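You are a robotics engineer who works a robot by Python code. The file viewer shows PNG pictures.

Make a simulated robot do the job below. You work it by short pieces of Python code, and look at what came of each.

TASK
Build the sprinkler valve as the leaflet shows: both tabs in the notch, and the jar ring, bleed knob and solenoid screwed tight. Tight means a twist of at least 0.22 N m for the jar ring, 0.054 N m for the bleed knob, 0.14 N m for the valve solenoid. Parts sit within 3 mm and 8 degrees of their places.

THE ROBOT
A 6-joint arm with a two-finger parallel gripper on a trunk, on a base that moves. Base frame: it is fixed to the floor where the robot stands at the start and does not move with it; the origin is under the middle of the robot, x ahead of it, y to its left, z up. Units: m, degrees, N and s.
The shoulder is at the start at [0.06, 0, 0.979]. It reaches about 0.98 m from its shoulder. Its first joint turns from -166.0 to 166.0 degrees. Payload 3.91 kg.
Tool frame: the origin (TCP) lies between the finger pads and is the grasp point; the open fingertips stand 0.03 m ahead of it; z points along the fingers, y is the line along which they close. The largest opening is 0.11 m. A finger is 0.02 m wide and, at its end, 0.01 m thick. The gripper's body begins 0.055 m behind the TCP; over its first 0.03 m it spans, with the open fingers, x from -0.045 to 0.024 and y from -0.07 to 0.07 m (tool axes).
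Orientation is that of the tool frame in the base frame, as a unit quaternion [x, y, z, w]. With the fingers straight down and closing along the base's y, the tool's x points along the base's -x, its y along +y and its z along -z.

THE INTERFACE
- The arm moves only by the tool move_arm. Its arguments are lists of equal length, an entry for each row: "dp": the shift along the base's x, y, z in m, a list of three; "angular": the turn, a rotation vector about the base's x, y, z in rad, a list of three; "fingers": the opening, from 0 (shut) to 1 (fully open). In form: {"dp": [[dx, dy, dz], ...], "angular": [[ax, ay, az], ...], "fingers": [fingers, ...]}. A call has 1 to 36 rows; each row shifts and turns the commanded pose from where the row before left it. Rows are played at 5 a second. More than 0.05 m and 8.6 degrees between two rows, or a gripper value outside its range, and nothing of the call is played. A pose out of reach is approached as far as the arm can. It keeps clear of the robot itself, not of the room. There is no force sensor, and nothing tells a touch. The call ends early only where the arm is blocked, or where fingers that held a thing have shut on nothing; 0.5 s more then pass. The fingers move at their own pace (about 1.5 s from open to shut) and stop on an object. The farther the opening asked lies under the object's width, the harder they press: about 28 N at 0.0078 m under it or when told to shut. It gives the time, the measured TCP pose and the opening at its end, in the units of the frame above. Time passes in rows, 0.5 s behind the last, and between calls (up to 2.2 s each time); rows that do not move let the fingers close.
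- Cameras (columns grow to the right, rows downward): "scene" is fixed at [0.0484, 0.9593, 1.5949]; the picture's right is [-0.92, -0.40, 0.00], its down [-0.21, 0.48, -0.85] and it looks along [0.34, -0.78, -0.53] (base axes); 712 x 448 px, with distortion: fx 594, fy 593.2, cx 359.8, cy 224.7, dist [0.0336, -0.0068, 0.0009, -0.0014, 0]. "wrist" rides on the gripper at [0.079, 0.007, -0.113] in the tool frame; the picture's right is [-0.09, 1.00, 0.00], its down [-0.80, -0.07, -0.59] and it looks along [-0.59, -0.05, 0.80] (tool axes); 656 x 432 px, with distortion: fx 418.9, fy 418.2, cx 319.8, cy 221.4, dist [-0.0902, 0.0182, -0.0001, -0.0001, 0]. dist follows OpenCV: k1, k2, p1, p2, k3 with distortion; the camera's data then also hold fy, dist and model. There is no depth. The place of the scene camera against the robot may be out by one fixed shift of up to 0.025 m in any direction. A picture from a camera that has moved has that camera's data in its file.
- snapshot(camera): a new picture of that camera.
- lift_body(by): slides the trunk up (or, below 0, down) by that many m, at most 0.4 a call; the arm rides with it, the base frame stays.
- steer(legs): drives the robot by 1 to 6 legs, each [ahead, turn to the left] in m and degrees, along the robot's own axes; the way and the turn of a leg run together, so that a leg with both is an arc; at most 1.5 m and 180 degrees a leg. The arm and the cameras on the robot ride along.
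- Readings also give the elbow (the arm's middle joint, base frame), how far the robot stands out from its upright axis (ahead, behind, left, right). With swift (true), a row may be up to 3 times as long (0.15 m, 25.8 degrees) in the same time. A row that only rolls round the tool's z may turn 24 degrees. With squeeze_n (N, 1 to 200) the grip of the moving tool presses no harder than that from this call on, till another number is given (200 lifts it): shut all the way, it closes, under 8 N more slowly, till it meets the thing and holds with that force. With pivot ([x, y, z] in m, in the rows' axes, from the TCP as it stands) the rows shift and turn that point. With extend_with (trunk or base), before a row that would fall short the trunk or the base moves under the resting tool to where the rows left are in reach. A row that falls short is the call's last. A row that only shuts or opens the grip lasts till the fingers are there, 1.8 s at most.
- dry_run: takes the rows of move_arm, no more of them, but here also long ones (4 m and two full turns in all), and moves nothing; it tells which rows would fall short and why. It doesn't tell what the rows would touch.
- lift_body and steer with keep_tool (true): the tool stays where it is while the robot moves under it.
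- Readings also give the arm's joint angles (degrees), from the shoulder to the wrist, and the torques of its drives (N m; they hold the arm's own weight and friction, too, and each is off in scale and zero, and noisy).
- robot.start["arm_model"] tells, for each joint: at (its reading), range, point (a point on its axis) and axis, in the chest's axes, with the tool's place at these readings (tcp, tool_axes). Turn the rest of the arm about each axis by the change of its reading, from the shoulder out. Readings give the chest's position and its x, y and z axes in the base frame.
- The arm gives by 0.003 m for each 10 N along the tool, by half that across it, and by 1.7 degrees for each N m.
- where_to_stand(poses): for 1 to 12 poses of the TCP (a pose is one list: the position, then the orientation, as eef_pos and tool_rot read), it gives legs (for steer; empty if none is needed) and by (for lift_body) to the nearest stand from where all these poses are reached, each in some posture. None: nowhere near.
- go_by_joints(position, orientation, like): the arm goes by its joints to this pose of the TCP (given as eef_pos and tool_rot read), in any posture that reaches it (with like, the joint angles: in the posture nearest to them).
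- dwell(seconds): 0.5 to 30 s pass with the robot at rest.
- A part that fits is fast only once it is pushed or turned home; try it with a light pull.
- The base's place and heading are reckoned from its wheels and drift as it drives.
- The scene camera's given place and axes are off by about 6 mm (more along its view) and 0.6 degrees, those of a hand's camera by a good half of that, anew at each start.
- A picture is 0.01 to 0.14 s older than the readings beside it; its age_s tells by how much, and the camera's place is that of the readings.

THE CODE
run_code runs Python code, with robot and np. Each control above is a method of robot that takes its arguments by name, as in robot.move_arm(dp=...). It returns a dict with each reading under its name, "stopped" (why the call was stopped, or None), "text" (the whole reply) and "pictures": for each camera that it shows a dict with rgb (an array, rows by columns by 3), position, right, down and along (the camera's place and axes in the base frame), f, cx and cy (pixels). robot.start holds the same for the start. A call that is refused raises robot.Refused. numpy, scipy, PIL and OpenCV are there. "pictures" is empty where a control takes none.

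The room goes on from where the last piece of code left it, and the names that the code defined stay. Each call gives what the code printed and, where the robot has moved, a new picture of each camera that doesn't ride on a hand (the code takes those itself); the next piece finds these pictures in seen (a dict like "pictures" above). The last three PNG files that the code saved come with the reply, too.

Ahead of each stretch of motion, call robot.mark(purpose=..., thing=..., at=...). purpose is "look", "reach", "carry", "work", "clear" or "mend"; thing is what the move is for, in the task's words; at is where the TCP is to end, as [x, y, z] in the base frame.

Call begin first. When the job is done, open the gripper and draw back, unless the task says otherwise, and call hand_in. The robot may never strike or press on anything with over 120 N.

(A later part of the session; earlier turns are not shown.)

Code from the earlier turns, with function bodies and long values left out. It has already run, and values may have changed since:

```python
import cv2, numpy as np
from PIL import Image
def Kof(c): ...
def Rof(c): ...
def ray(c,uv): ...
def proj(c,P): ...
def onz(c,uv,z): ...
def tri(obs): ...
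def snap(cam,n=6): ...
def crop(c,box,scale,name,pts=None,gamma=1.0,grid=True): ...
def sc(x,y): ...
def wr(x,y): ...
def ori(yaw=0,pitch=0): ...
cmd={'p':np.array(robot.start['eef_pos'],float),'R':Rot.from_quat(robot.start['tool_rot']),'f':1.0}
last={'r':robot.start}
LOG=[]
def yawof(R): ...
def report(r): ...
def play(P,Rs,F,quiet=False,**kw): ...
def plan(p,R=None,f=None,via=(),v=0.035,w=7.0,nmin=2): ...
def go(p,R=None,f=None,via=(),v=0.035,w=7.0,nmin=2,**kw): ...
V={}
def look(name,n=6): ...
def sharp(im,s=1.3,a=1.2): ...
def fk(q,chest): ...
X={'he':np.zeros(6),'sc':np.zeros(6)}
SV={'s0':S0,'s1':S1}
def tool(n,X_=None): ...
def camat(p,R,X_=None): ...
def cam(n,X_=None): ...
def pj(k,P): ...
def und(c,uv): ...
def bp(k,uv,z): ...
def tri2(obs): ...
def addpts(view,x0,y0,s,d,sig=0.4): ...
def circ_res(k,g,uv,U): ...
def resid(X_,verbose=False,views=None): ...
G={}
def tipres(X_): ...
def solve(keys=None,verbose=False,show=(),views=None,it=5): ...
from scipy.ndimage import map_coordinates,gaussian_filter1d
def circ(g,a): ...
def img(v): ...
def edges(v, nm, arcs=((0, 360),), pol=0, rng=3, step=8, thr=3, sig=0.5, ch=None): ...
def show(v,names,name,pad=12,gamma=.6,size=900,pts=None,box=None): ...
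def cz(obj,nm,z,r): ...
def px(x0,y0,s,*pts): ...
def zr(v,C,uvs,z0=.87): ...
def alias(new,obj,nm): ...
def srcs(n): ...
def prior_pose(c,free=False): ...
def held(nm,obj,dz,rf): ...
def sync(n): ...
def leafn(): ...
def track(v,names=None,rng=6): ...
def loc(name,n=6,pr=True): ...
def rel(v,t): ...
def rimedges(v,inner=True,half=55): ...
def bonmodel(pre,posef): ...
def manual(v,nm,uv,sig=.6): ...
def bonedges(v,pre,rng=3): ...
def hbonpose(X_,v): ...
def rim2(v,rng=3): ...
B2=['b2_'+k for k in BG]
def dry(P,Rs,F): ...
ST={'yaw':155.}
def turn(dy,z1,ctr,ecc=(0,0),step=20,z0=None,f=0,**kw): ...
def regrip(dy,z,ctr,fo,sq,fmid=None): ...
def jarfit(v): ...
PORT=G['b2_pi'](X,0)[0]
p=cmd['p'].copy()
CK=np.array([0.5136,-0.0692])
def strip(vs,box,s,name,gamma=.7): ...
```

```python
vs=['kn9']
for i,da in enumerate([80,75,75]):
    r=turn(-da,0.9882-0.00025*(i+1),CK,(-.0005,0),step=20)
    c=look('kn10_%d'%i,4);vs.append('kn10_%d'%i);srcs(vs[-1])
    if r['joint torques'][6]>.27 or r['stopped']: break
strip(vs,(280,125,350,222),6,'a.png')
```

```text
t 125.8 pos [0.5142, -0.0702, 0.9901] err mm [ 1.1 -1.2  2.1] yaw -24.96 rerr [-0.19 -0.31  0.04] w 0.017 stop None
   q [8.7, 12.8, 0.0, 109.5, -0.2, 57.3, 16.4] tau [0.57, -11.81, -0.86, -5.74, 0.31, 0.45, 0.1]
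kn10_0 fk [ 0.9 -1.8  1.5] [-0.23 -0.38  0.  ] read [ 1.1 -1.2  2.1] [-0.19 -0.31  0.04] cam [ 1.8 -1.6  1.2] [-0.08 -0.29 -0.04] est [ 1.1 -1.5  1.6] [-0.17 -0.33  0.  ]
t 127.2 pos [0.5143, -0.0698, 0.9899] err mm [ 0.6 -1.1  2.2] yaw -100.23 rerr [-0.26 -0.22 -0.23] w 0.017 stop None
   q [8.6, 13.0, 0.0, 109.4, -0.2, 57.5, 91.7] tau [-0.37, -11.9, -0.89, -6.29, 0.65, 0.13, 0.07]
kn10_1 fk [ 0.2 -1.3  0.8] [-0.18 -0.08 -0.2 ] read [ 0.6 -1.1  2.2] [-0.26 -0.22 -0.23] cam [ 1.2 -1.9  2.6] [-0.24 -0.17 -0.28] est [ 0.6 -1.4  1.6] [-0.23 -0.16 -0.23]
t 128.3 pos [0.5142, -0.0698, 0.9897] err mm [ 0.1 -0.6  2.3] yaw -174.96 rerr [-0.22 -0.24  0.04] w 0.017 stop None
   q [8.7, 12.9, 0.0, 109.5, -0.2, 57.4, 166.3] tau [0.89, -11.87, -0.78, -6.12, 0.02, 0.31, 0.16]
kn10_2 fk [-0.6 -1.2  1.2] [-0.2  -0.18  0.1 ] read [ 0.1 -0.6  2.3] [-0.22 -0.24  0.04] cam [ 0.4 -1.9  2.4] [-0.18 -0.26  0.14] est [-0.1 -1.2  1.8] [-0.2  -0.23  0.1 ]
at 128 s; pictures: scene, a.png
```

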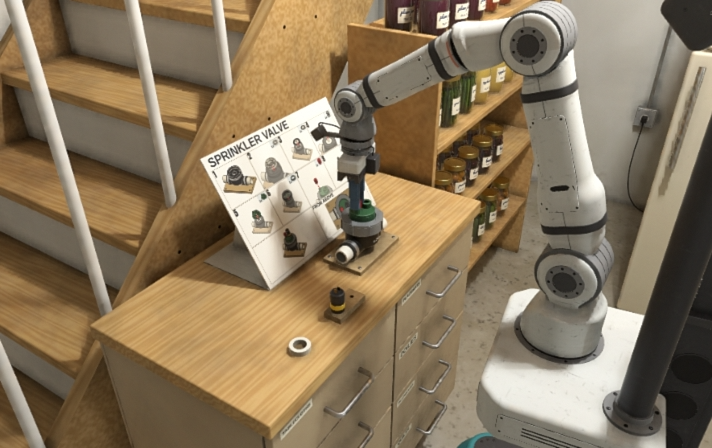

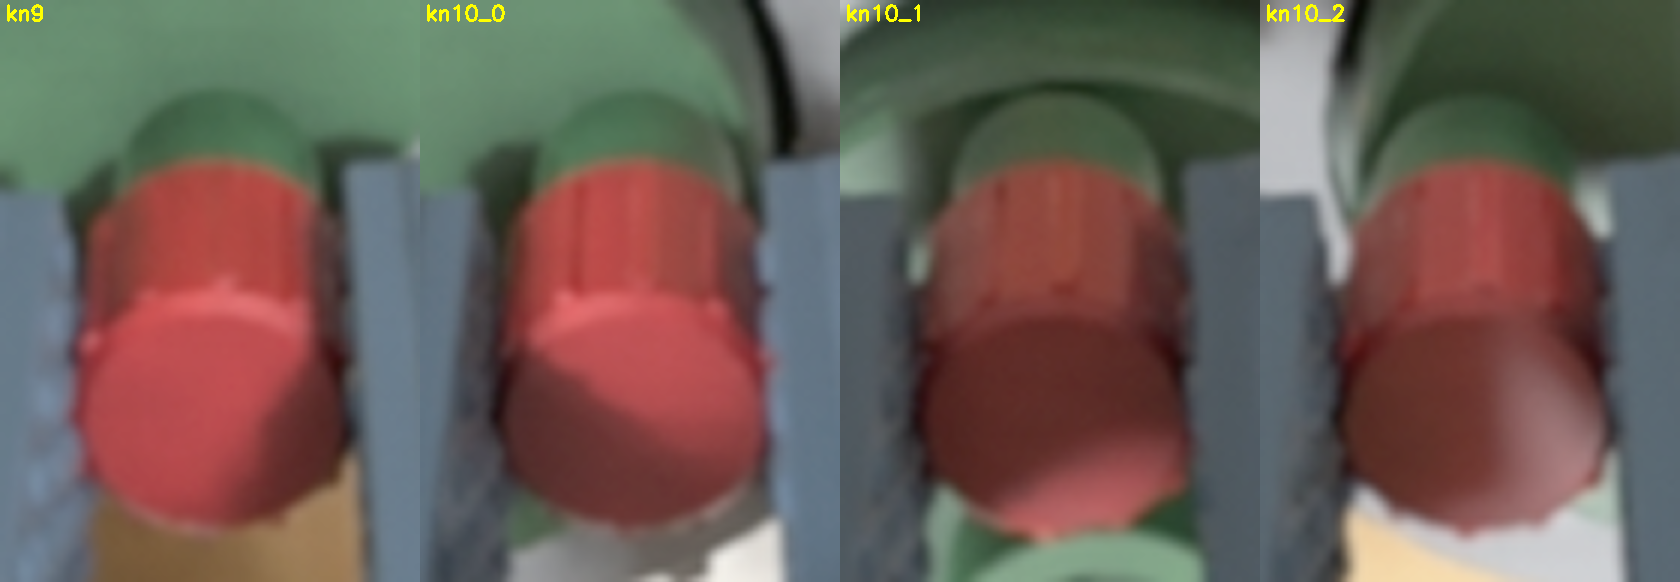

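```python
CK=np.array([0.5133,-0.0690])
play([cmd['p']+[0,0,.0015]],[cmd['R']],[0.027/0.11],quiet=True,squeeze_n=14)
def windback(dy,z,ctr,fo):
    n=int(np.ceil(abs(dy)/23));y0=ST['yaw'];p0=cmd['p'].copy();p1=np.r_[ctr,z]
    r=play([p0+(p1-p0)*min(1,i/3) for i in range(1,n+1)],[ori(y0+dy*i/n) for i in range(1,n+1)],[fo]*n);ST['yaw']=y0+dy;return r
print(last['r']['width']);assert last['r']['width']>0.021
r=windback(330,0.9895,CK,0.027/0.11)
c=loc('kn11',4)
r=play([cmd['p']],[cmd['R']],[0],squeeze_n=9)
c=look('kn12',4);vs=['kn11','kn12'];tot=0
for i,da in enumerate([70,70,70,70,50]):
    tot+=da
    r=turn(-da,0.9892-0.0011*tot/360,CK,step=18)
    c=look('kn13_%d'%i,4);vs.append('kn13_%d'%i);srcs(vs[-1])
    if r['joint torques'][6]>.235 or r['stopped']: break
strip(vs[:4],(280,125,350,222),6,'a.png')
if len(vs)>4: strip(vs[4:],(280,125,350,222),6,'b.png')
```

```text
0.0269
t 132.6 pos [0.5147, -0.0697, 0.9882] err mm [ 1.4 -0.7 -1.3] yaw 155.18 rerr [0.05 0.22 0.18] w 0.0269 stop None
   q [8.7, 13.0, 0.0, 109.4, -0.1, 57.8, -163.9] tau [0.82, -14.52, -0.93, -8.05, 0.02, 0.06, 0.13]
track kn11 [('sB', [0.9, -1.0], 0.99), ('boss', [0.4, -2.0], 0.97)]
chi2 103.4 327
kn11 fk [-0.3 -1.1 -1. ] [-0.05  0.2   0.25] read [ 1.4 -0.7 -1.3] [0.05 0.22 0.18] cam [ 0.5 -1.8 -0.6] [-0.11  0.45  0.2 ] est [-0.3 -0.7 -0.8] [0.01 0.26 0.2 ]
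tool [ 0.513  -0.0697  0.9887] yaw 155.20
t 133.7 pos [0.5149, -0.0699, 0.9884] err mm [ 1.6 -0.9 -1.1] yaw 154.82 rerr [ 0.05  0.22 -0.18] w 0.0171 stop None
   q [8.7, 13.1, 0.0, 109.3, -0.1, 57.9, -163.5] tau [0.51, -13.72, -0.92, -8.0, 0.13, 0.01, 0.08]
t 135.0 pos [0.5147, -0.07, 0.9883] err mm [ 1.4 -1.  -0.7] yaw 84.89 rerr [ 0.24 -0.09 -0.11] w 0.0171 stop None
   q [8.9, 12.9, 0.0, 109.6, 0.4, 57.4, -94.0] tau [0.34, -13.73, -0.98, -8.09, 0.03, 0.18, 0.12]
kn13_0 fk [-0.2 -1.2 -0.9] [ 0.32 -0.16 -0.12] read [ 1.4 -1.  -0.7] [ 0.24 -0.09 -0.11] cam [-0.6  0.4  0.7] [ 0.4  -0.08 -0.1 ] est [ 0.1 -0.8 -0.4] [ 0.32 -0.11 -0.11]
t 136.2 pos [0.5149, -0.0709, 0.9884] err mm [ 1.6 -1.9 -0.4] yaw 14.82 rerr [-0.3  -0.39 -0.18] w 0.0171 stop None
   q [8.7, 12.9, 0.0, 109.7, -0.1, 57.1, -23.5] tau [0.23, -13.8, -1.01, -7.96, 0.18, 0.17, 0.11]
kn13_1 fk [ 0.2 -1.3 -1.2] [-0.13 -0.29 -0.15] read [ 1.6 -1.9 -0.4] [-0.3  -0.39 -0.18] cam [ 1.1 -0.1  1.3] [-0.09 -0.27 -0.19] est [ 0.8 -1.2 -0.4] [-0.17 -0.32 -0.17]
t 137.4 pos [0.5133, -0.0687, 0.9881] err mm [ 0.   0.3 -0.5] yaw -55.03 rerr [-0.31 -0.1  -0.03] w 0.0171 stop None
   q [8.6, 12.8, 0.0, 109.7, -0.3, 57.3, 46.7] tau [0.26, -13.84, -0.9, -8.06, 0.18, 0.09, 0.13]
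kn13_2 fk [-0.5 -0.9 -0.2] [-0.28 -0.17 -0.14] read [ 0.   0.3 -0.5] [-0.31 -0.1  -0.03] cam [ 1.5 -0.8  0.3] [-0.29 -0.18 -0.16] est [ 0.1 -0.6 -0.2] [-0.29 -0.15 -0.11]
t 138.6 pos [0.5134, -0.0688, 0.988] err mm [ 0.1  0.2 -0.3] yaw -125.08 rerr [-0.1  -0.05 -0.08] w 0.0171 stop None
   q [8.7, 12.9, 0.0, 109.7, -0.1, 57.3, 116.5] tau [0.87, -14.68, -0.86, -7.6, 0.15, 0.09, 0.14]
kn13_3 fk [-0.4 -1.1 -0.8] [-0.1  -0.1  -0.15] read [ 0.1  0.2 -0.3] [-0.1  -0.05 -0.08] cam [ 0.8 -2.3 -0.3] [-0.18 -0.2  -0.07] est [ 0.1 -1.1 -0.6] [-0.13 -0.12 -0.1 ]
t 139.6 pos [0.5133, -0.0682, 0.9878] err mm [ 0.   0.8 -0.4] yaw -175.30 rerr [-0.    0.11 -0.3 ] w 0.0171 stop None
   q [8.6, 13.0, 0.0, 109.6, -0.1, 57.5, 166.7] tau [0.35, -13.32, -0.74, -7.12, -0.06, -0.05, 0.15]
kn13_4 fk [-0.6 -0.3 -0.8] [-0.07  0.1  -0.25] read [ 0.   0.8 -0.4] [-0.    0.11 -0.3 ] cam [ 0.3 -1.4  1.1] [-0.18  0.14 -0.3 ] est [-0.2 -0.3 -0.2] [-0.08  0.12 -0.28]
at 140 s; pictures: scene, a.png, b.png
```

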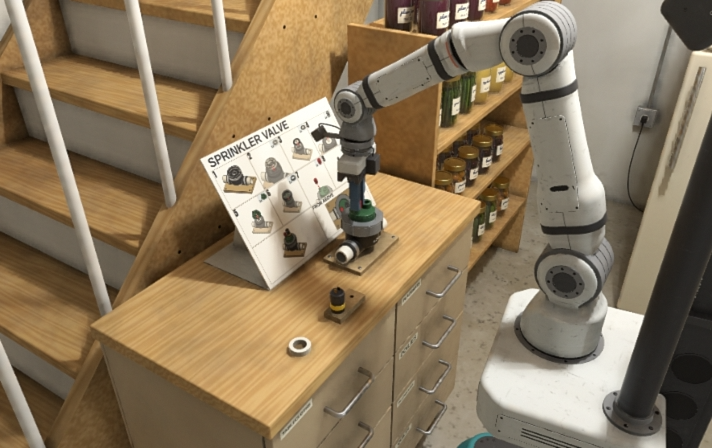

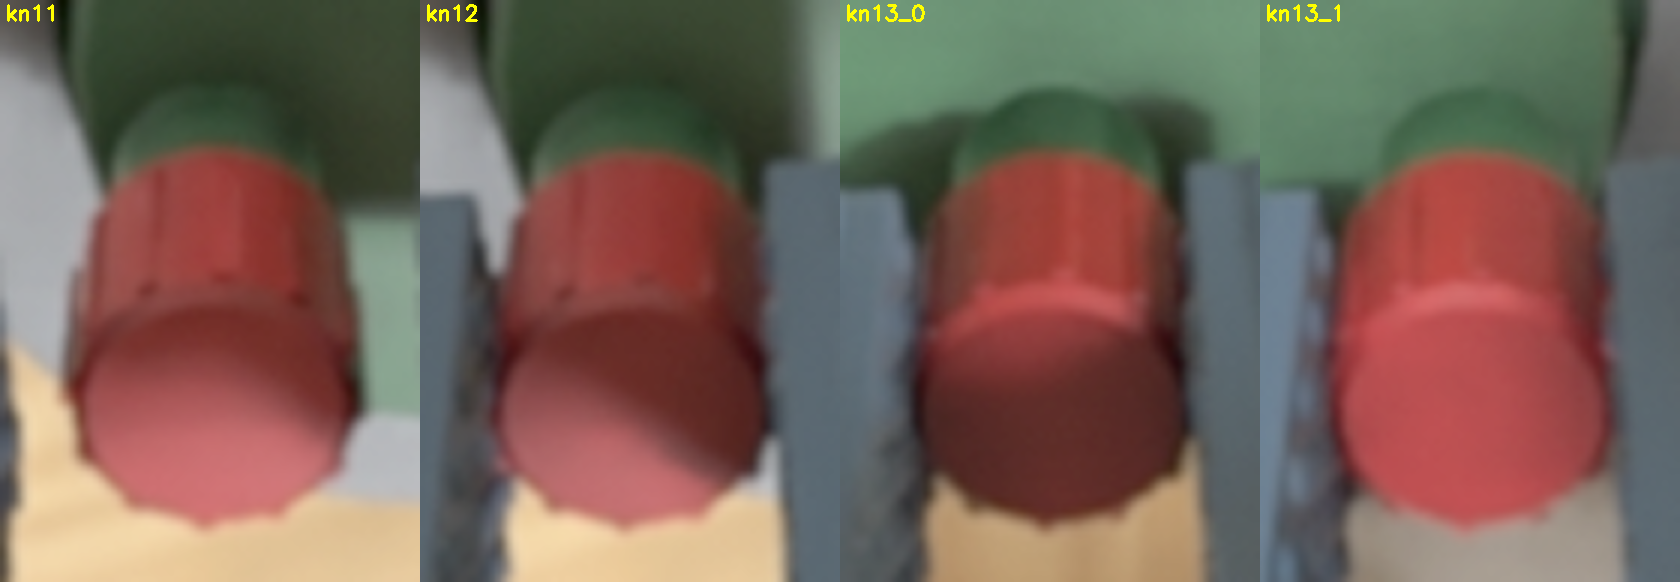

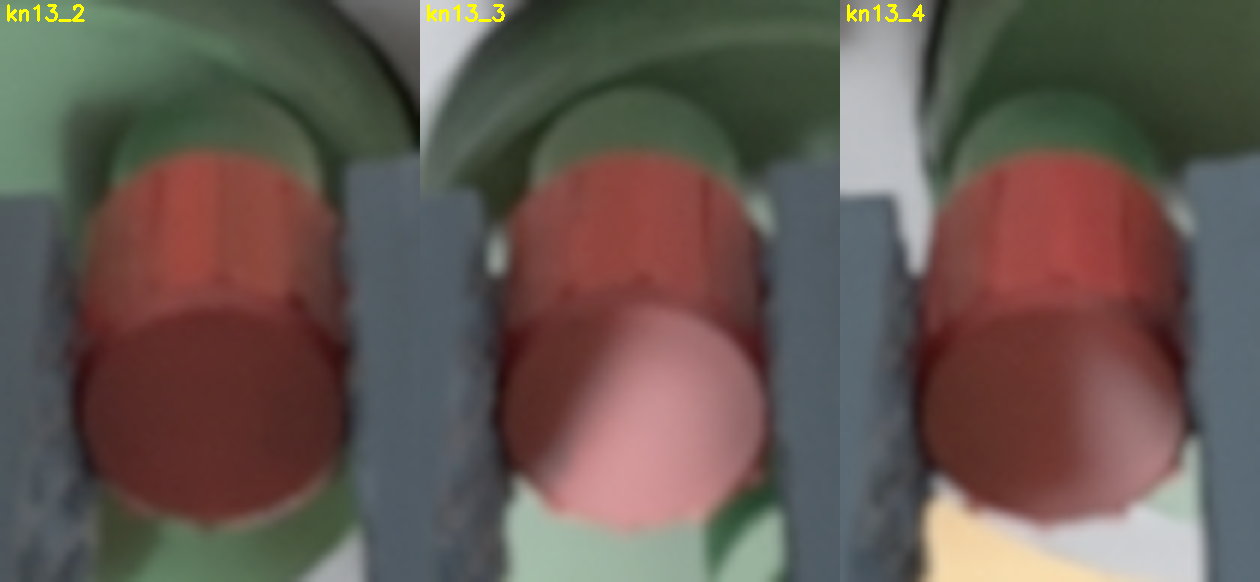

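```python
play([cmd['p']],[cmd['R']],[0.027/0.11],quiet=True,squeeze_n=14)
print(last['r']['width']);assert last['r']['width']>0.021
r=windback(330,0.9885,CK,0.027/0.11)
r=play([cmd['p']],[cmd['R']],[0],squeeze_n=9)
c=look('kn14',4);vs=['kn14'];tot=0
for i,da in enumerate([70,70,70,70,50]):
    tot+=da
    r=turn(-da,0.9880-0.001*tot/360,CK,step=18)
    c=look('kn15_%d'%i,4);vs.append('kn15_%d'%i)
    if r['joint torques'][6]>.225 or r['stopped']: break
strip(vs[:4],(280,125,350,222),6,'a.png')
if len(vs)>4: strip(vs[4:],(280,125,350,222),6,'b.png')
```

```text
0.0273
t 143.8 pos [0.5132, -0.0686, 0.987] err mm [-0.1  0.4 -1.5] yaw 155.18 rerr [-0.05 -0.22  0.18] w 0.0273 stop None
   q [8.7, 13.1, 0.0, 109.7, -0.1, 57.1, -163.9] tau [0.59, -14.89, -0.93, -7.88, 0.14, 0.03, 0.14]
t 144.9 pos [0.5134, -0.0686, 0.9871] err mm [ 0.1  0.4 -1.4] yaw 154.71 rerr [-0.14 -0.09 -0.29] w 0.0172 stop None
   q [8.7, 13.1, 0.0, 109.6, 0.0, 57.1, -163.4] tau [0.21, -13.78, -0.81, -8.18, 0.06, 0.0, 0.16]
t 146.2 pos [0.5129, -0.0701, 0.9863] err mm [-0.4 -1.1 -1.5] yaw 84.73 rerr [ 0.08  0.08 -0.27] w 0.0172 stop None
   q [8.8, 13.0, 0.0, 109.7, 0.2, 57.2, -93.6] tau [1.1, -14.53, -0.84, -7.16, -0.04, 0.16, 0.11]
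t 147.3 pos [0.5128, -0.0697, 0.9873] err mm [-0.5 -0.7 -0.3] yaw 14.82 rerr [ 0.03 -0.23 -0.18] w 0.0172 stop None
   q [8.6, 12.9, 0.0, 109.9, 0.0, 57.0, -23.5] tau [0.48, -13.95, -0.88, -7.93, 0.17, 0.27, 0.08]
t 148.6 pos [0.5133, -0.0686, 0.9878] err mm [0.  0.4 0.4] yaw -55.18 rerr [-0.26  0.   -0.18] w 0.0172 stop None
   q [8.6, 13.1, 0.0, 109.7, -0.2, 57.1, 46.8] tau [0.59, -14.53, -0.79, -7.84, 0.11, 0.07, 0.14]
t 150.2 pos [0.5132, -0.069, 0.9879] err mm [-0.1  0.   0.7] yaw -125.08 rerr [ 0.05  0.15 -0.08] w 0.0172 stop None
   q [8.7, 13.1, 0.0, 109.6, 0.0, 57.4, 116.5] tau [0.37, -15.56, -0.98, -8.68, 0.08, 0.04, 0.07]
t 151.3 pos [0.5128, -0.0691, 0.9877] err mm [-0.5 -0.1  0.6] yaw -174.96 rerr [0.23 0.01 0.04] w 0.0172 stop None
   q [8.8, 13.0, 0.0, 109.7, 0.1, 57.2, 166.1] tau [0.17, -15.15, -0.85, -9.09, 0.08, 0.14, 0.19]
at 151 s; pictures: scene, a.png, b.png
```

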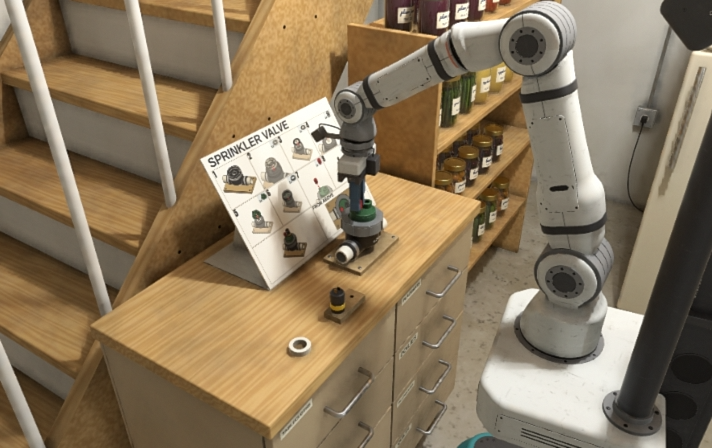

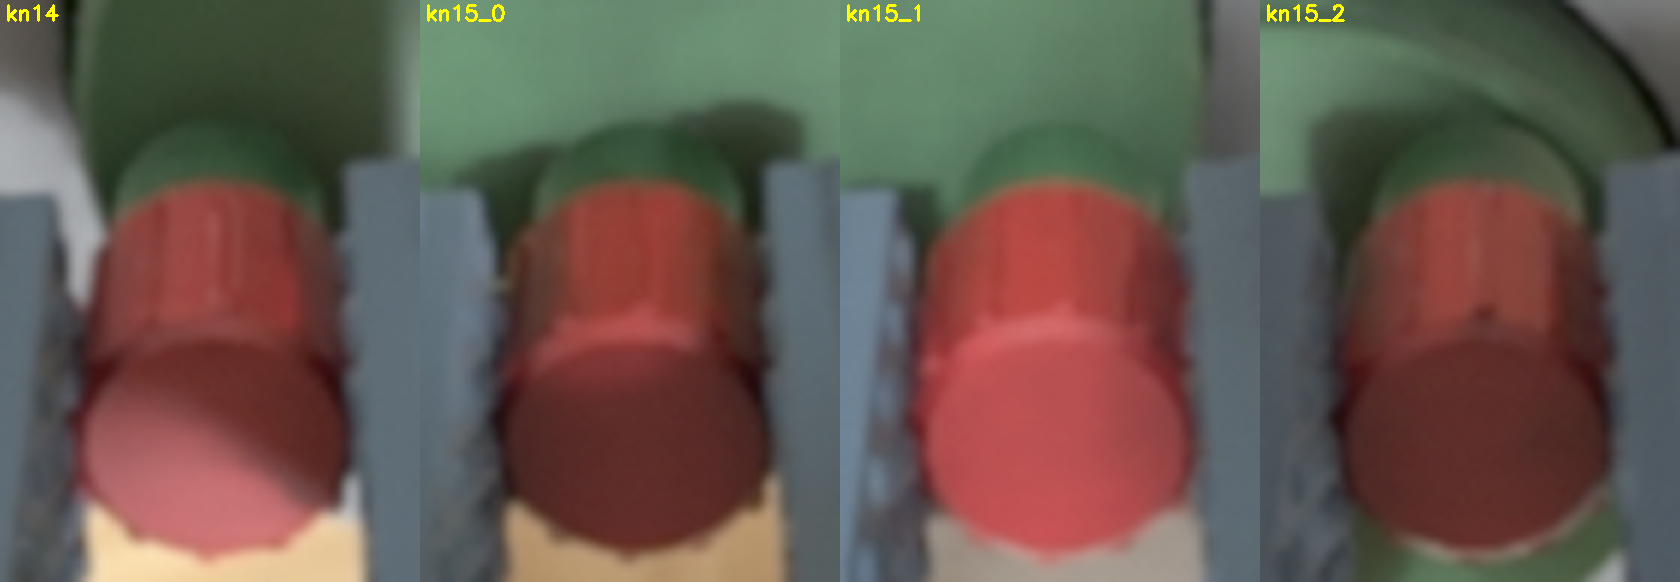

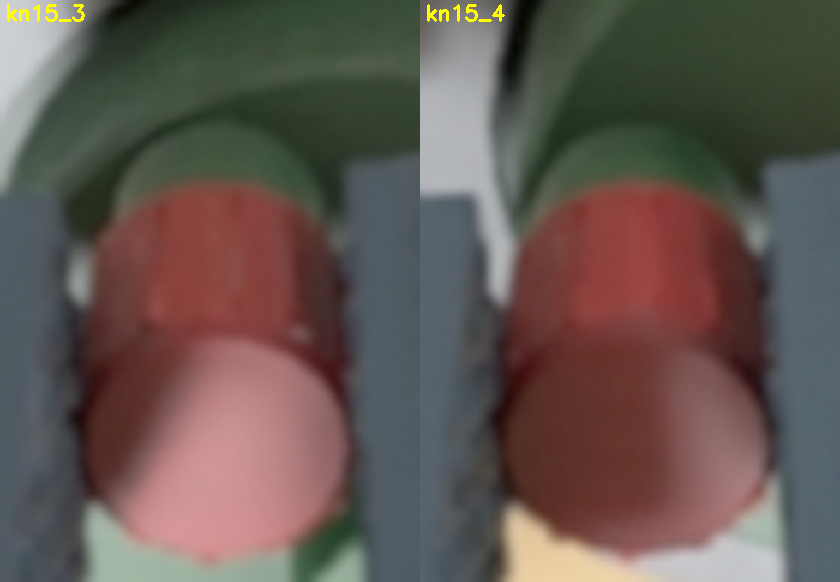

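```python
def prof(v):
    im=V[v]['rgb'].astype(float);s=im[:,312:320].mean(1);y=np.arange(130,222,.05)
    f=lambda a:gaussian_filter1d(np.interp(y,np.arange(len(a)),a),14,order=1)
    dr=f(s[:,0]-s[:,1]);m=(y>145)&(y<162);yk=y[m][dr[m].argmax()]
    dg=f(s[:,1]);m=(y>yk-15)&(y<yk-6);yb=y[m][np.abs(dg[m]).argmax()]
    c=V[v];return round(yk,2),round(yb,2),round(yk-yb,2),round(fk(c['q'],c['chest'])[0][2]*1e3,1),round(prior_pose(c)[0][2]*1e3,1)
for grp in (['kn8','kn11','kn12','kn14'],['kn9','kn13_0','kn15_0'],['kn10_0','kn13_1','kn15_1'],['kn10_1','kn13_3','kn15_3'],['kn10_2','kn13_4','kn15_4']):
    for v in grp:print(v,prof(v))
    print()
strip(['kn10_2','kn13_4','kn15_4'],(250,80,450,240),3,'a.png')
SV['s12']=snap('scene',12);crop(SV['s12'],(335,180,385,225),18,'s.png',gamma=.6)
```

```text
kn8 (np.float64(151.3), np.float64(139.45), np.float64(11.85), np.float64(990.3), np.float64(990.3))
kn11 (np.float64(149.5), np.float64(139.0), np.float64(10.5), np.float64(988.5), np.float64(988.5))
kn12 (np.float64(150.15), np.float64(144.15), np.float64(6.0), np.float64(988.3), np.float64(988.9))
kn14 (np.float64(155.1), np.float64(145.65), np.float64(9.45), np.float64(986.5), np.float64(987.0))

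kn9 (np.float64(151.5), np.float64(139.45), np.float64(12.05), np.float64(989.4), np.float64(989.6))
kn13_0 (np.float64(150.15), np.float64(139.15), np.float64(11.0), np.float64(988.1), np.float64(988.5))
kn15_0 (np.float64(155.05), np.float64(144.8), np.float64(10.25), np.float64(986.7), np.float64(986.7))

kn10_0 (np.float64(151.4), np.float64(139.55), np.float64(11.85), np.float64(989.5), np.float64(989.5))
kn13_1 (np.float64(150.1), np.float64(139.05), np.float64(11.05), np.float64(987.5), np.float64(988.4))
kn15_1 (np.float64(155.1), np.float64(144.75), np.float64(10.35), np.float64(986.5), np.float64(986.9))

kn10_1 (np.float64(151.6), np.float64(137.7), np.float64(13.9), np.float64(988.5), np.float64(989.3))
kn13_3 (np.float64(150.15), np.float64(139.5), np.float64(10.65), np.float64(987.5), np.float64(987.8))
kn15_3 (np.float64(155.05), np.float64(145.35), np.float64(9.7), np.float64(986.5), np.float64(987.2))

kn10_2 (np.float64(151.6), np.float64(140.65), np.float64(10.95), np.float64(988.7), np.float64(989.2))
kn13_4 (np.float64(150.15), np.float64(140.0), np.float64(10.15), np.float64(987.4), np.float64(988.0))
kn15_4 (np.float64(155.05), np.float64(145.55), np.float64(9.5), np.float64(986.7), np.float64(987.5))
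at 151 s; pictures: a.png, s.png
```

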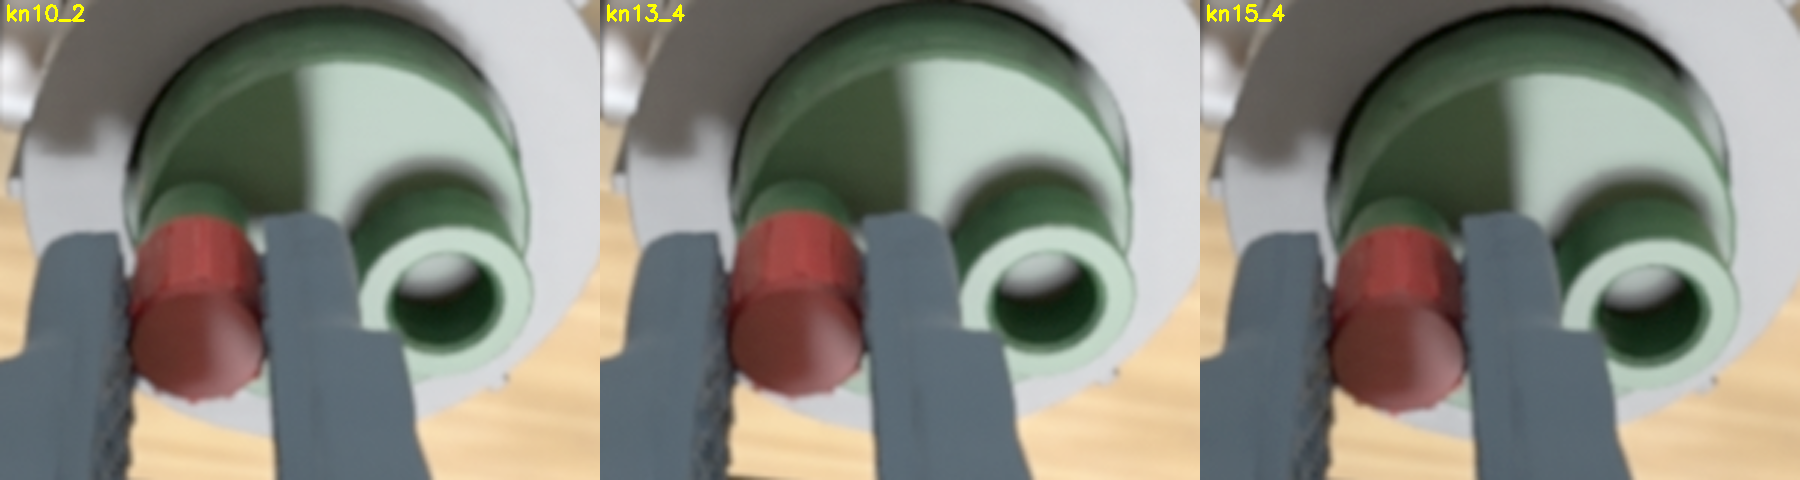

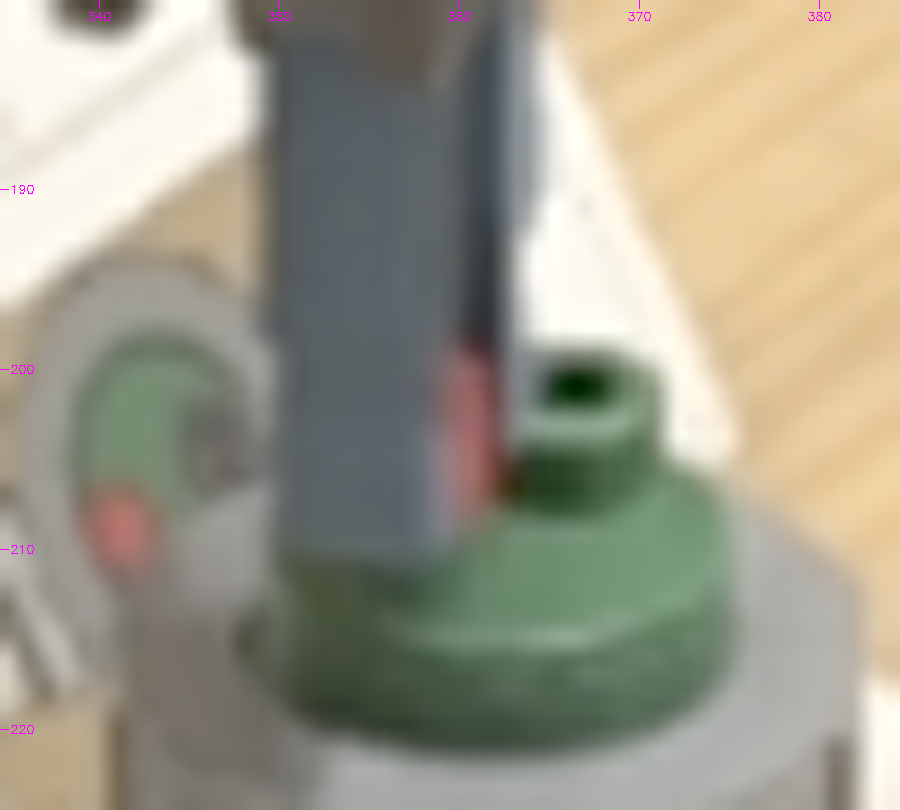

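```python
play([cmd['p']],[cmd['R']],[0.027/0.11],quiet=True,squeeze_n=14)
print(last['r']['width']);assert last['r']['width']>0.021
r=windback(330,0.9880,CK,0.027/0.11)
r=play([cmd['p']],[cmd['R']],[0],squeeze_n=9)
c=look('kn16',4);vs=['kn16'];tot=0
for i,da in enumerate([70,50,50,50,55,55]):
    tot+=da
    r=turn(-da,0.9875-0.001*tot/360,CK,step=18)
    c=look('kn17_%d'%i,4);vs.append('kn17_%d'%i)
    if r['joint torques'][6]>.215 or r['stopped']: break
strip(vs[:4],(280,125,350,222),6,'a.png')
if len(vs)>4: strip(vs[4:],(280,125,350,222),6,'b.png')
for v in vs:print(v,[float(x) for x in prof(v)])
```

```text
0.027
t 155.8 pos [0.5133, -0.0684, 0.9869] err mm [ 0.   0.6 -1.1] yaw 155.29 rerr [-0.22  0.05  0.29] w 0.027 stop None
   q [8.5, 13.1, 0.0, 109.6, -0.2, 57.4, -163.6] tau [0.66, -14.85, -0.94, -7.88, 0.02, -0.02, 0.12]
t 156.9 pos [0.5128, -0.0687, 0.9874] err mm [-0.5  0.3 -0.6] yaw 154.71 rerr [-0.2   0.16 -0.29] w 0.0174 stop None
   q [8.6, 13.0, 0.0, 109.6, -0.3, 57.5, -163.2] tau [0.8, -14.75, -0.87, -7.59, 0.17, -0.09, 0.08]
t 158.2 pos [0.5142, -0.0691, 0.9881] err mm [ 0.9 -0.1  0.8] yaw 84.73 rerr [ 0.09  0.24 -0.27] w 0.0173 stop None
   q [8.7, 13.0, 0.0, 109.6, 0.0, 57.5, -93.5] tau [0.31, -14.23, -0.95, -7.81, 0.07, 0.11, 0.15]
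t 159.2 pos [0.5138, -0.0687, 0.9882] err mm [0.5 0.3 1. ] yaw 34.91 rerr [ 0.07 -0.22 -0.09] w 0.0174 stop None
   q [8.8, 12.9, 0.0, 109.8, 0.0, 57.1, -43.8] tau [1.2, -14.43, -0.83, -6.76, 0.06, 0.32, 0.21]
t 160.2 pos [0.5139, -0.0693, 0.9875] err mm [ 0.6 -0.3  0.5] yaw -14.93 rerr [ 0.1  -0.13  0.07] w 0.0174 stop None
   q [8.7, 13.0, 0.0, 109.8, 0.1, 57.1, 6.3] tau [0.12, -14.38, -0.81, -7.58, 0.55, 0.26, 0.16]
t 161.2 pos [0.5156, -0.0691, 0.9878] err mm [ 2.3 -0.1  0.9] yaw -65.25 rerr [ 0.04 -0.16 -0.25] w 0.0175 stop None
   q [8.7, 13.0, 0.0, 109.7, 0.3, 57.0, 56.4] tau [2.12, -14.7, -0.84, -6.65, -0.52, 0.47, 0.21]
t 162.4 pos [0.5138, -0.0695, 0.9875] err mm [ 0.5 -0.5  0.8] yaw -119.90 rerr [-0.04 -0.16  0.1 ] w 0.0173 stop None
   q [8.7, 13.0, 0.0, 109.8, 0.0, 57.0, 111.2] tau [1.02, -14.69, -0.8, -6.65, 0.15, 0.67, 0.21]
t 163.7 pos [0.5133, -0.0697, 0.9875] err mm [ 0.  -0.7  0.9] yaw -175.19 rerr [-0.12  0.11 -0.19] w 0.0173 stop None
   q [8.6, 13.1, 0.0, 109.6, -0.3, 57.3, 166.7] tau [0.8, -14.67, -0.87, -8.32, 0.17, 0.21, 0.16]
kn16 [152.5, 143.35, 9.15, 987.4, 987.5]
kn17_0 [152.55, 143.45, 9.1, 987.3, 987.9]
kn17_1 [153.75, 144.45, 9.3, 987.1, 987.9]
kn17_2 [158.65, 149.3, 9.35, 986.2, 986.7]
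kn17_3 [158.1, 148.5, 9.6, 986.7, 987.3]
kn17_4 [155.0, 142.75, 12.25, 986.2, 986.6]
kn17_5 [150.8, 141.65, 9.15, 986.5, 986.9]
at 164 s; pictures: scene, a.png, b.png
```

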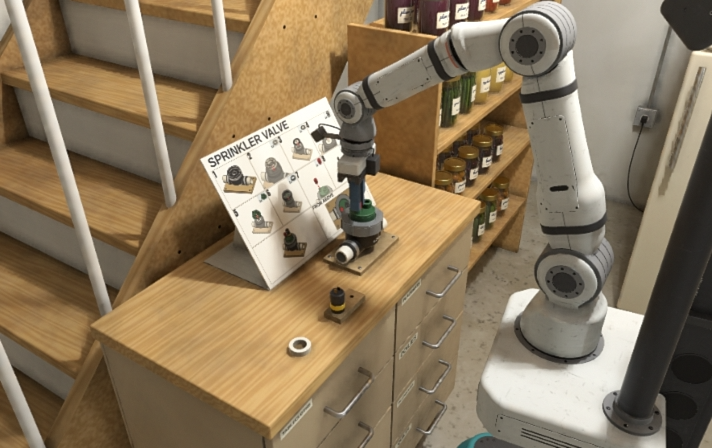

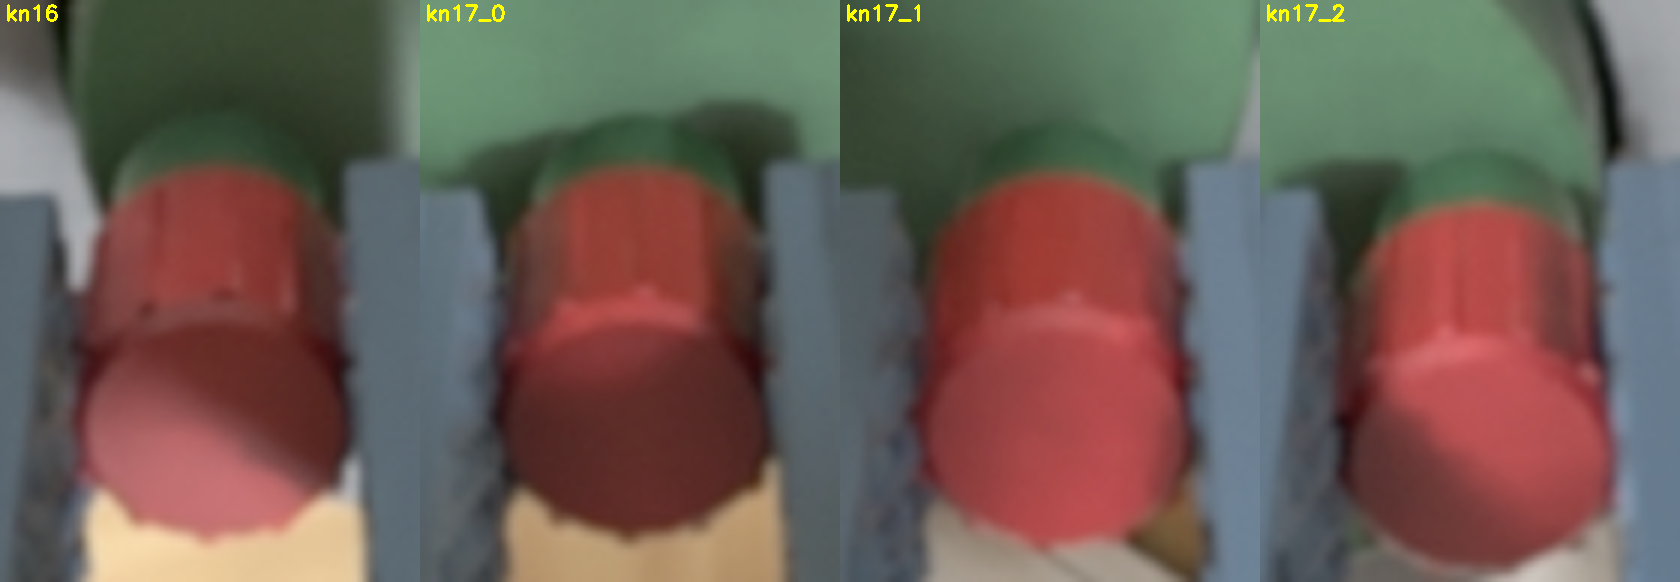

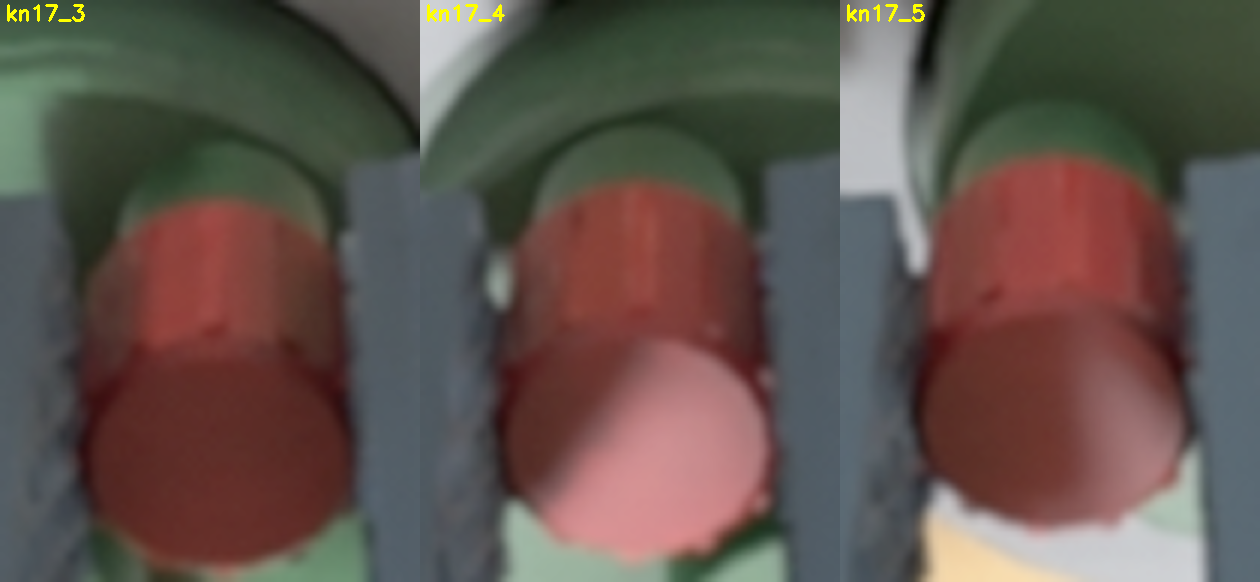

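```python
free=[l[1]['joint torques'][6] for l in LOG[:30]];print('baseline',np.mean(free),np.std(free))
r=play([cmd['p']],[cmd['R']],[0],squeeze_n=18)
c=look('kn18',4)
r=turn(-4.5,cmd['p'][2],CK,step=2.3)
c=look('kn19',4)
ts=[r['joint torques'][6]]+[robot.dwell(seconds=0.5)['joint torques'][6] for _ in range(3)];print(ts,np.mean(ts))
strip(['kn17_5','kn18','kn19'],(280,125,350,222),6,'a.png')
```

```text
baseline 0.12000000000000001 0.031728010758108785
t 164.2 pos [0.5134, -0.0697, 0.9873] err mm [ 0.1 -0.7  0.7] yaw -175.19 rerr [-0.12  0.11 -0.19] w 0.0168 stop None
   q [8.6, 13.2, 0.0, 109.6, -0.3, 57.3, 166.7] tau [0.14, -14.27, -0.88, -8.16, 0.06, 0.09, 0.13]
t 165.0 pos [0.5136, -0.0699, 0.9875] err mm [ 0.3 -0.9  0.9] yaw -179.54 rerr [-0.34 -0.12 -0.04] w 0.0168 stop None
   q [8.6, 13.1, 0.0, 109.7, -0.3, 57.2, 171.1] tau [0.05, -15.99, -0.88, -7.52, 0.28, 0.53, 0.21]
[0.21, 0.21, 0.2, 0.21] 0.2075
at 166 s; pictures: scene, a.png
```

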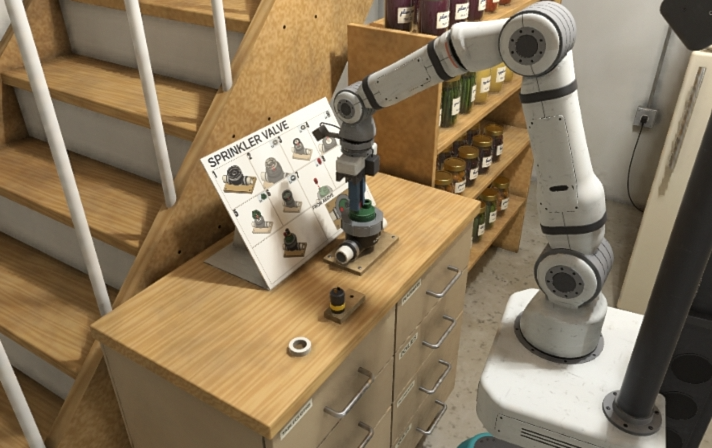

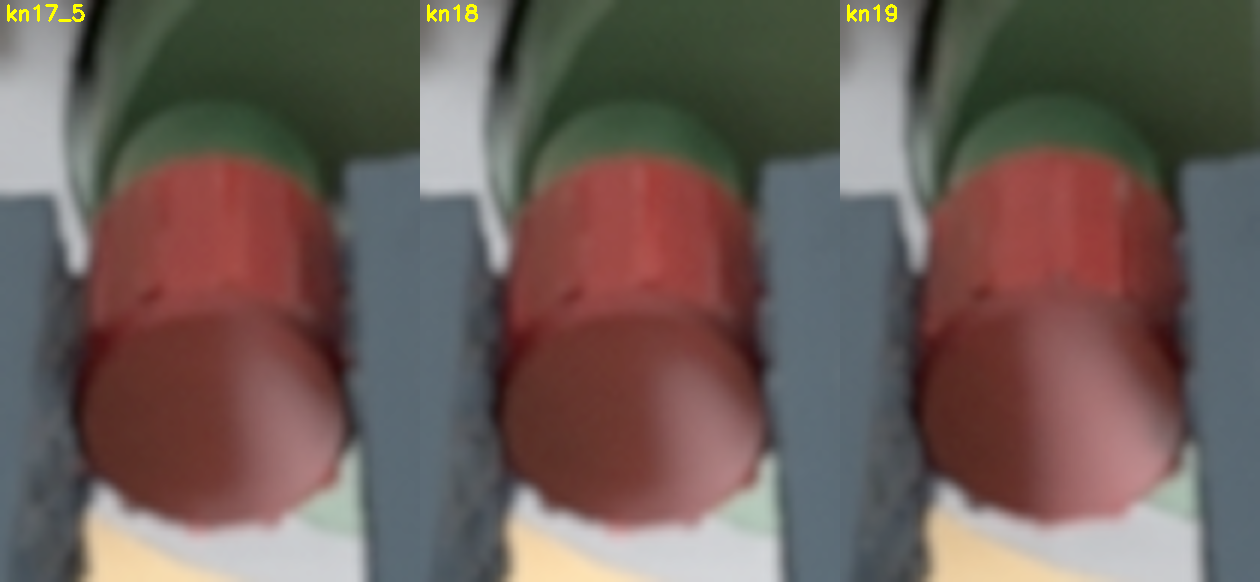

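```python
play([cmd['p']],[cmd['R']],[0.025/0.11],quiet=True)
print(last['r']['width'],last['r']['joint torques']);assert last['r']['width']>0.021
r=windback(30,0.9875,CK,0.025/0.11)
r=play([cmd['p']],[cmd['R']],[0],squeeze_n=20)
c=look('kn20',4)
r=turn(-14,0.9873,CK,step=5)
c=look('kn21',4)
strip(['kn19','kn20','kn21'],(280,125,350,222),6,'a.png')
```

```text
0.0249 [0.4, -14.71, -0.92, -7.87, -0.01, 0.12, 0.16]
t 167.8 pos [0.5132, -0.07, 0.9874] err mm [-0.1 -1.   0.2] yaw -149.51 rerr [-0.33 -0.09 -0.01] w 0.0249 stop None
   q [8.6, 12.9, 0.0, 109.7, -0.3, 57.2, 141.0] tau [0.82, -14.65, -0.78, -8.19, 0.19, 0.15, 0.13]
t 168.7 pos [0.5127, -0.0695, 0.9878] err mm [-0.6 -0.5  0.6] yaw -149.40 rerr [-0.33 -0.09  0.1 ] w 0.0168 stop None
   q [8.5, 12.9, 0.0, 109.8, -0.4, 57.2, 141.1] tau [-0.27, -14.74, -1.0, -7.29, 0.19, 0.07, 0.17]
t 169.8 pos [0.5128, -0.07, 0.9876] err mm [-0.5 -1.   0.3] yaw -163.45 rerr [0.11 0.02 0.05] w 0.0168 stop None
   q [8.7, 13.0, 0.0, 109.7, 0.0, 57.3, 154.7] tau [0.66, -13.92, -0.85, -7.83, 0.18, 0.13, 0.24]
at 170 s; pictures: scene, a.png
```

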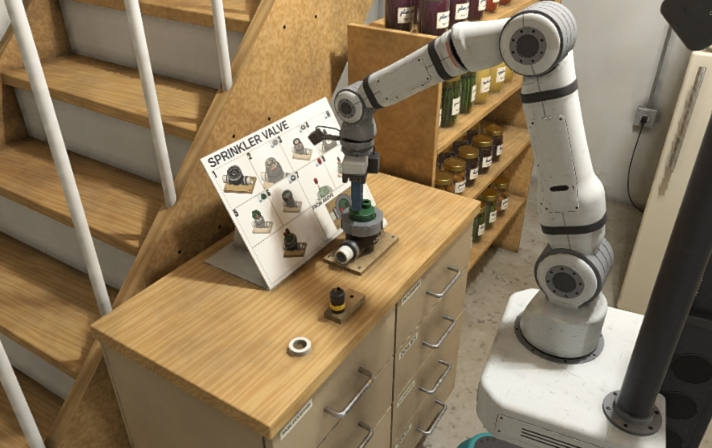

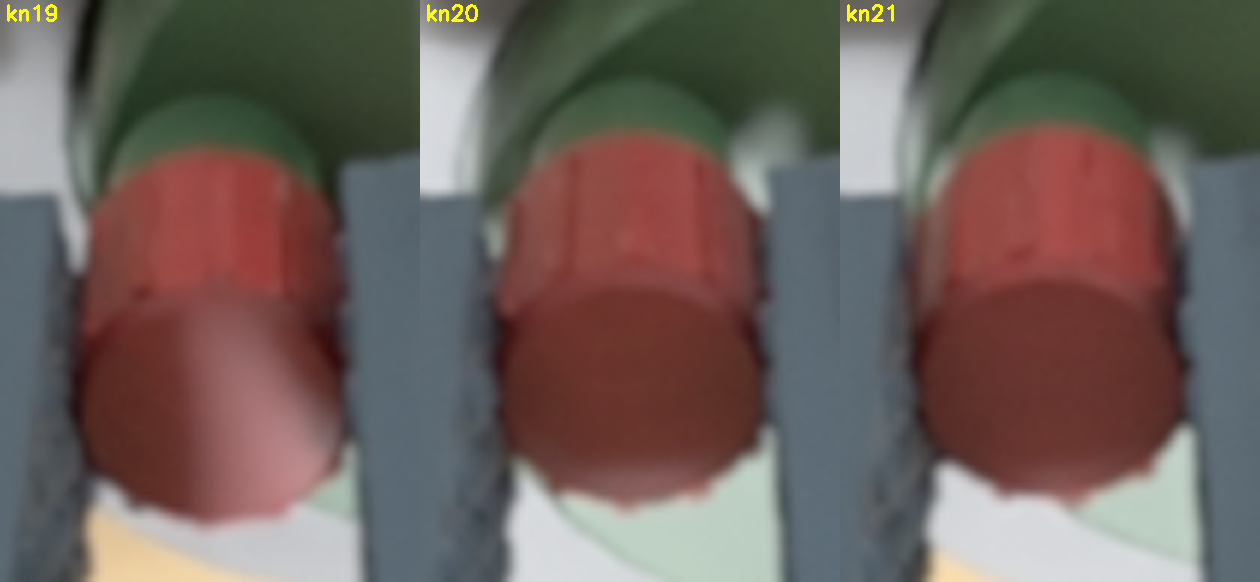

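```python
robot.mark(purpose='clear',thing='bleed knob',at=[0.5133,-0.069,1.02])
play([cmd['p']],[cmd['R']],[0.03/0.11],quiet=True)
assert last['r']['width']>0.024
robot.mark(purpose='reach',thing='valve solenoid',at=[float(X['p_stop'][0]),float(X['p_stop'][1]),0.895])
X['sol']=X['p_stop'][:2].copy();X['sol_t'][0]=X['p_stop'][2]
t=np.r_[X['sol']+[0,.0005],0.938]
r=go(t,ori(0),f=0.05/0.11,via=[[0.5133,-0.069,1.02],[0.51,-0.055,1.045],t+[0,0,.09]],v=0.03,w=20)
c=look('sol1',8);srcs('sol1')
show('sol1',['sol_t','sol_b'],'b.png',box=(230,70,400,220),size=1200,gamma=.6)
SV['s13']=snap('scene',8);crop(SV['s13'],(335,180,385,225),18,'s.png',gamma=.6)
```

```text
Traceback (most recent call last):
  File "code75", line 8, in <module>
    r=go(t,ori(0),f=0.05/0.11,via=[[0.5133,-0.069,1.02],[0.51,-0.055,1.045],t+[0,0,.09]],v=0.03,w=20)
  File "code4", line 38, in go
    return play(*plan(p,R,f,via,v,w,nmin),**kw)
  File "code4", line 18, in play
    r=robot.move_arm(dp=dp,angular=an,fingers=[float(np.clip(f,0,1)) for f in F],**kw)
Refused: row 3 steps farther than a row can; nothing moved
at 171 s; pictures: scene
```

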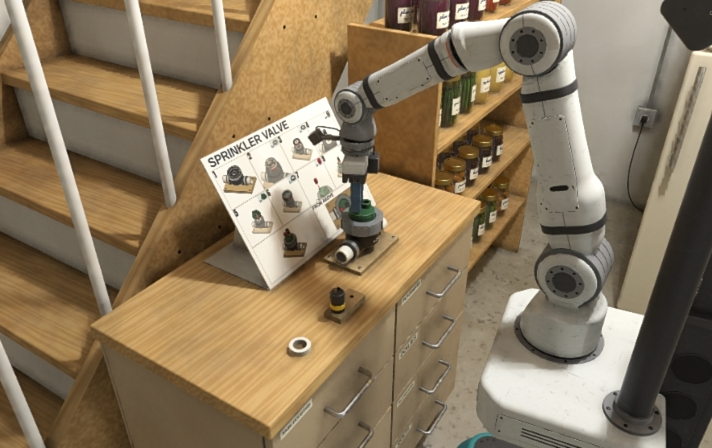

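```python
r=go(t,ori(0),f=0.05/0.11,via=[[0.5133,-0.069,1.02],[0.51,-0.055,1.045],t+[0,0,.09]],v=0.03,w=8.3)
c=look('sol1',8);srcs('sol1')
show('sol1',['sol_t','sol_b'],'b.png',box=(230,70,400,220),size=1200,gamma=.6,pts=[X['p_bk2']])
SV['s13']=snap('scene',8);crop(SV['s13'],(335,180,385,225),18,'s.png',gamma=.6)
```

```text
t 176.4 pos [0.4652, 0.1369, 0.937] err mm [ 0.6  0.1 -1. ] yaw -0.23 rerr [-0.11  0.   -0.23] w 0.0497 stop None
   q [-18.8, 12.9, 0.0, 118.8, -0.1, 48.2, 19.1] tau [0.11, -14.14, -0.96, -7.53, 0.01, 0.11, 0.16]
sol1 fk [ 0.1  0.4 -0.9] [-0.03 -0.13 -0.24] read [ 0.6  0.1 -1. ] [-0.11  0.   -0.23] cam [0.2 0.4 0.3] [ 0.02 -0.08 -0.22] est [ 0.2  0.3 -0.6] [-0.04 -0.07 -0.23]
b.png origin 230 70 scale 7
at 176 s; pictures: scene, b.png, s.png
```

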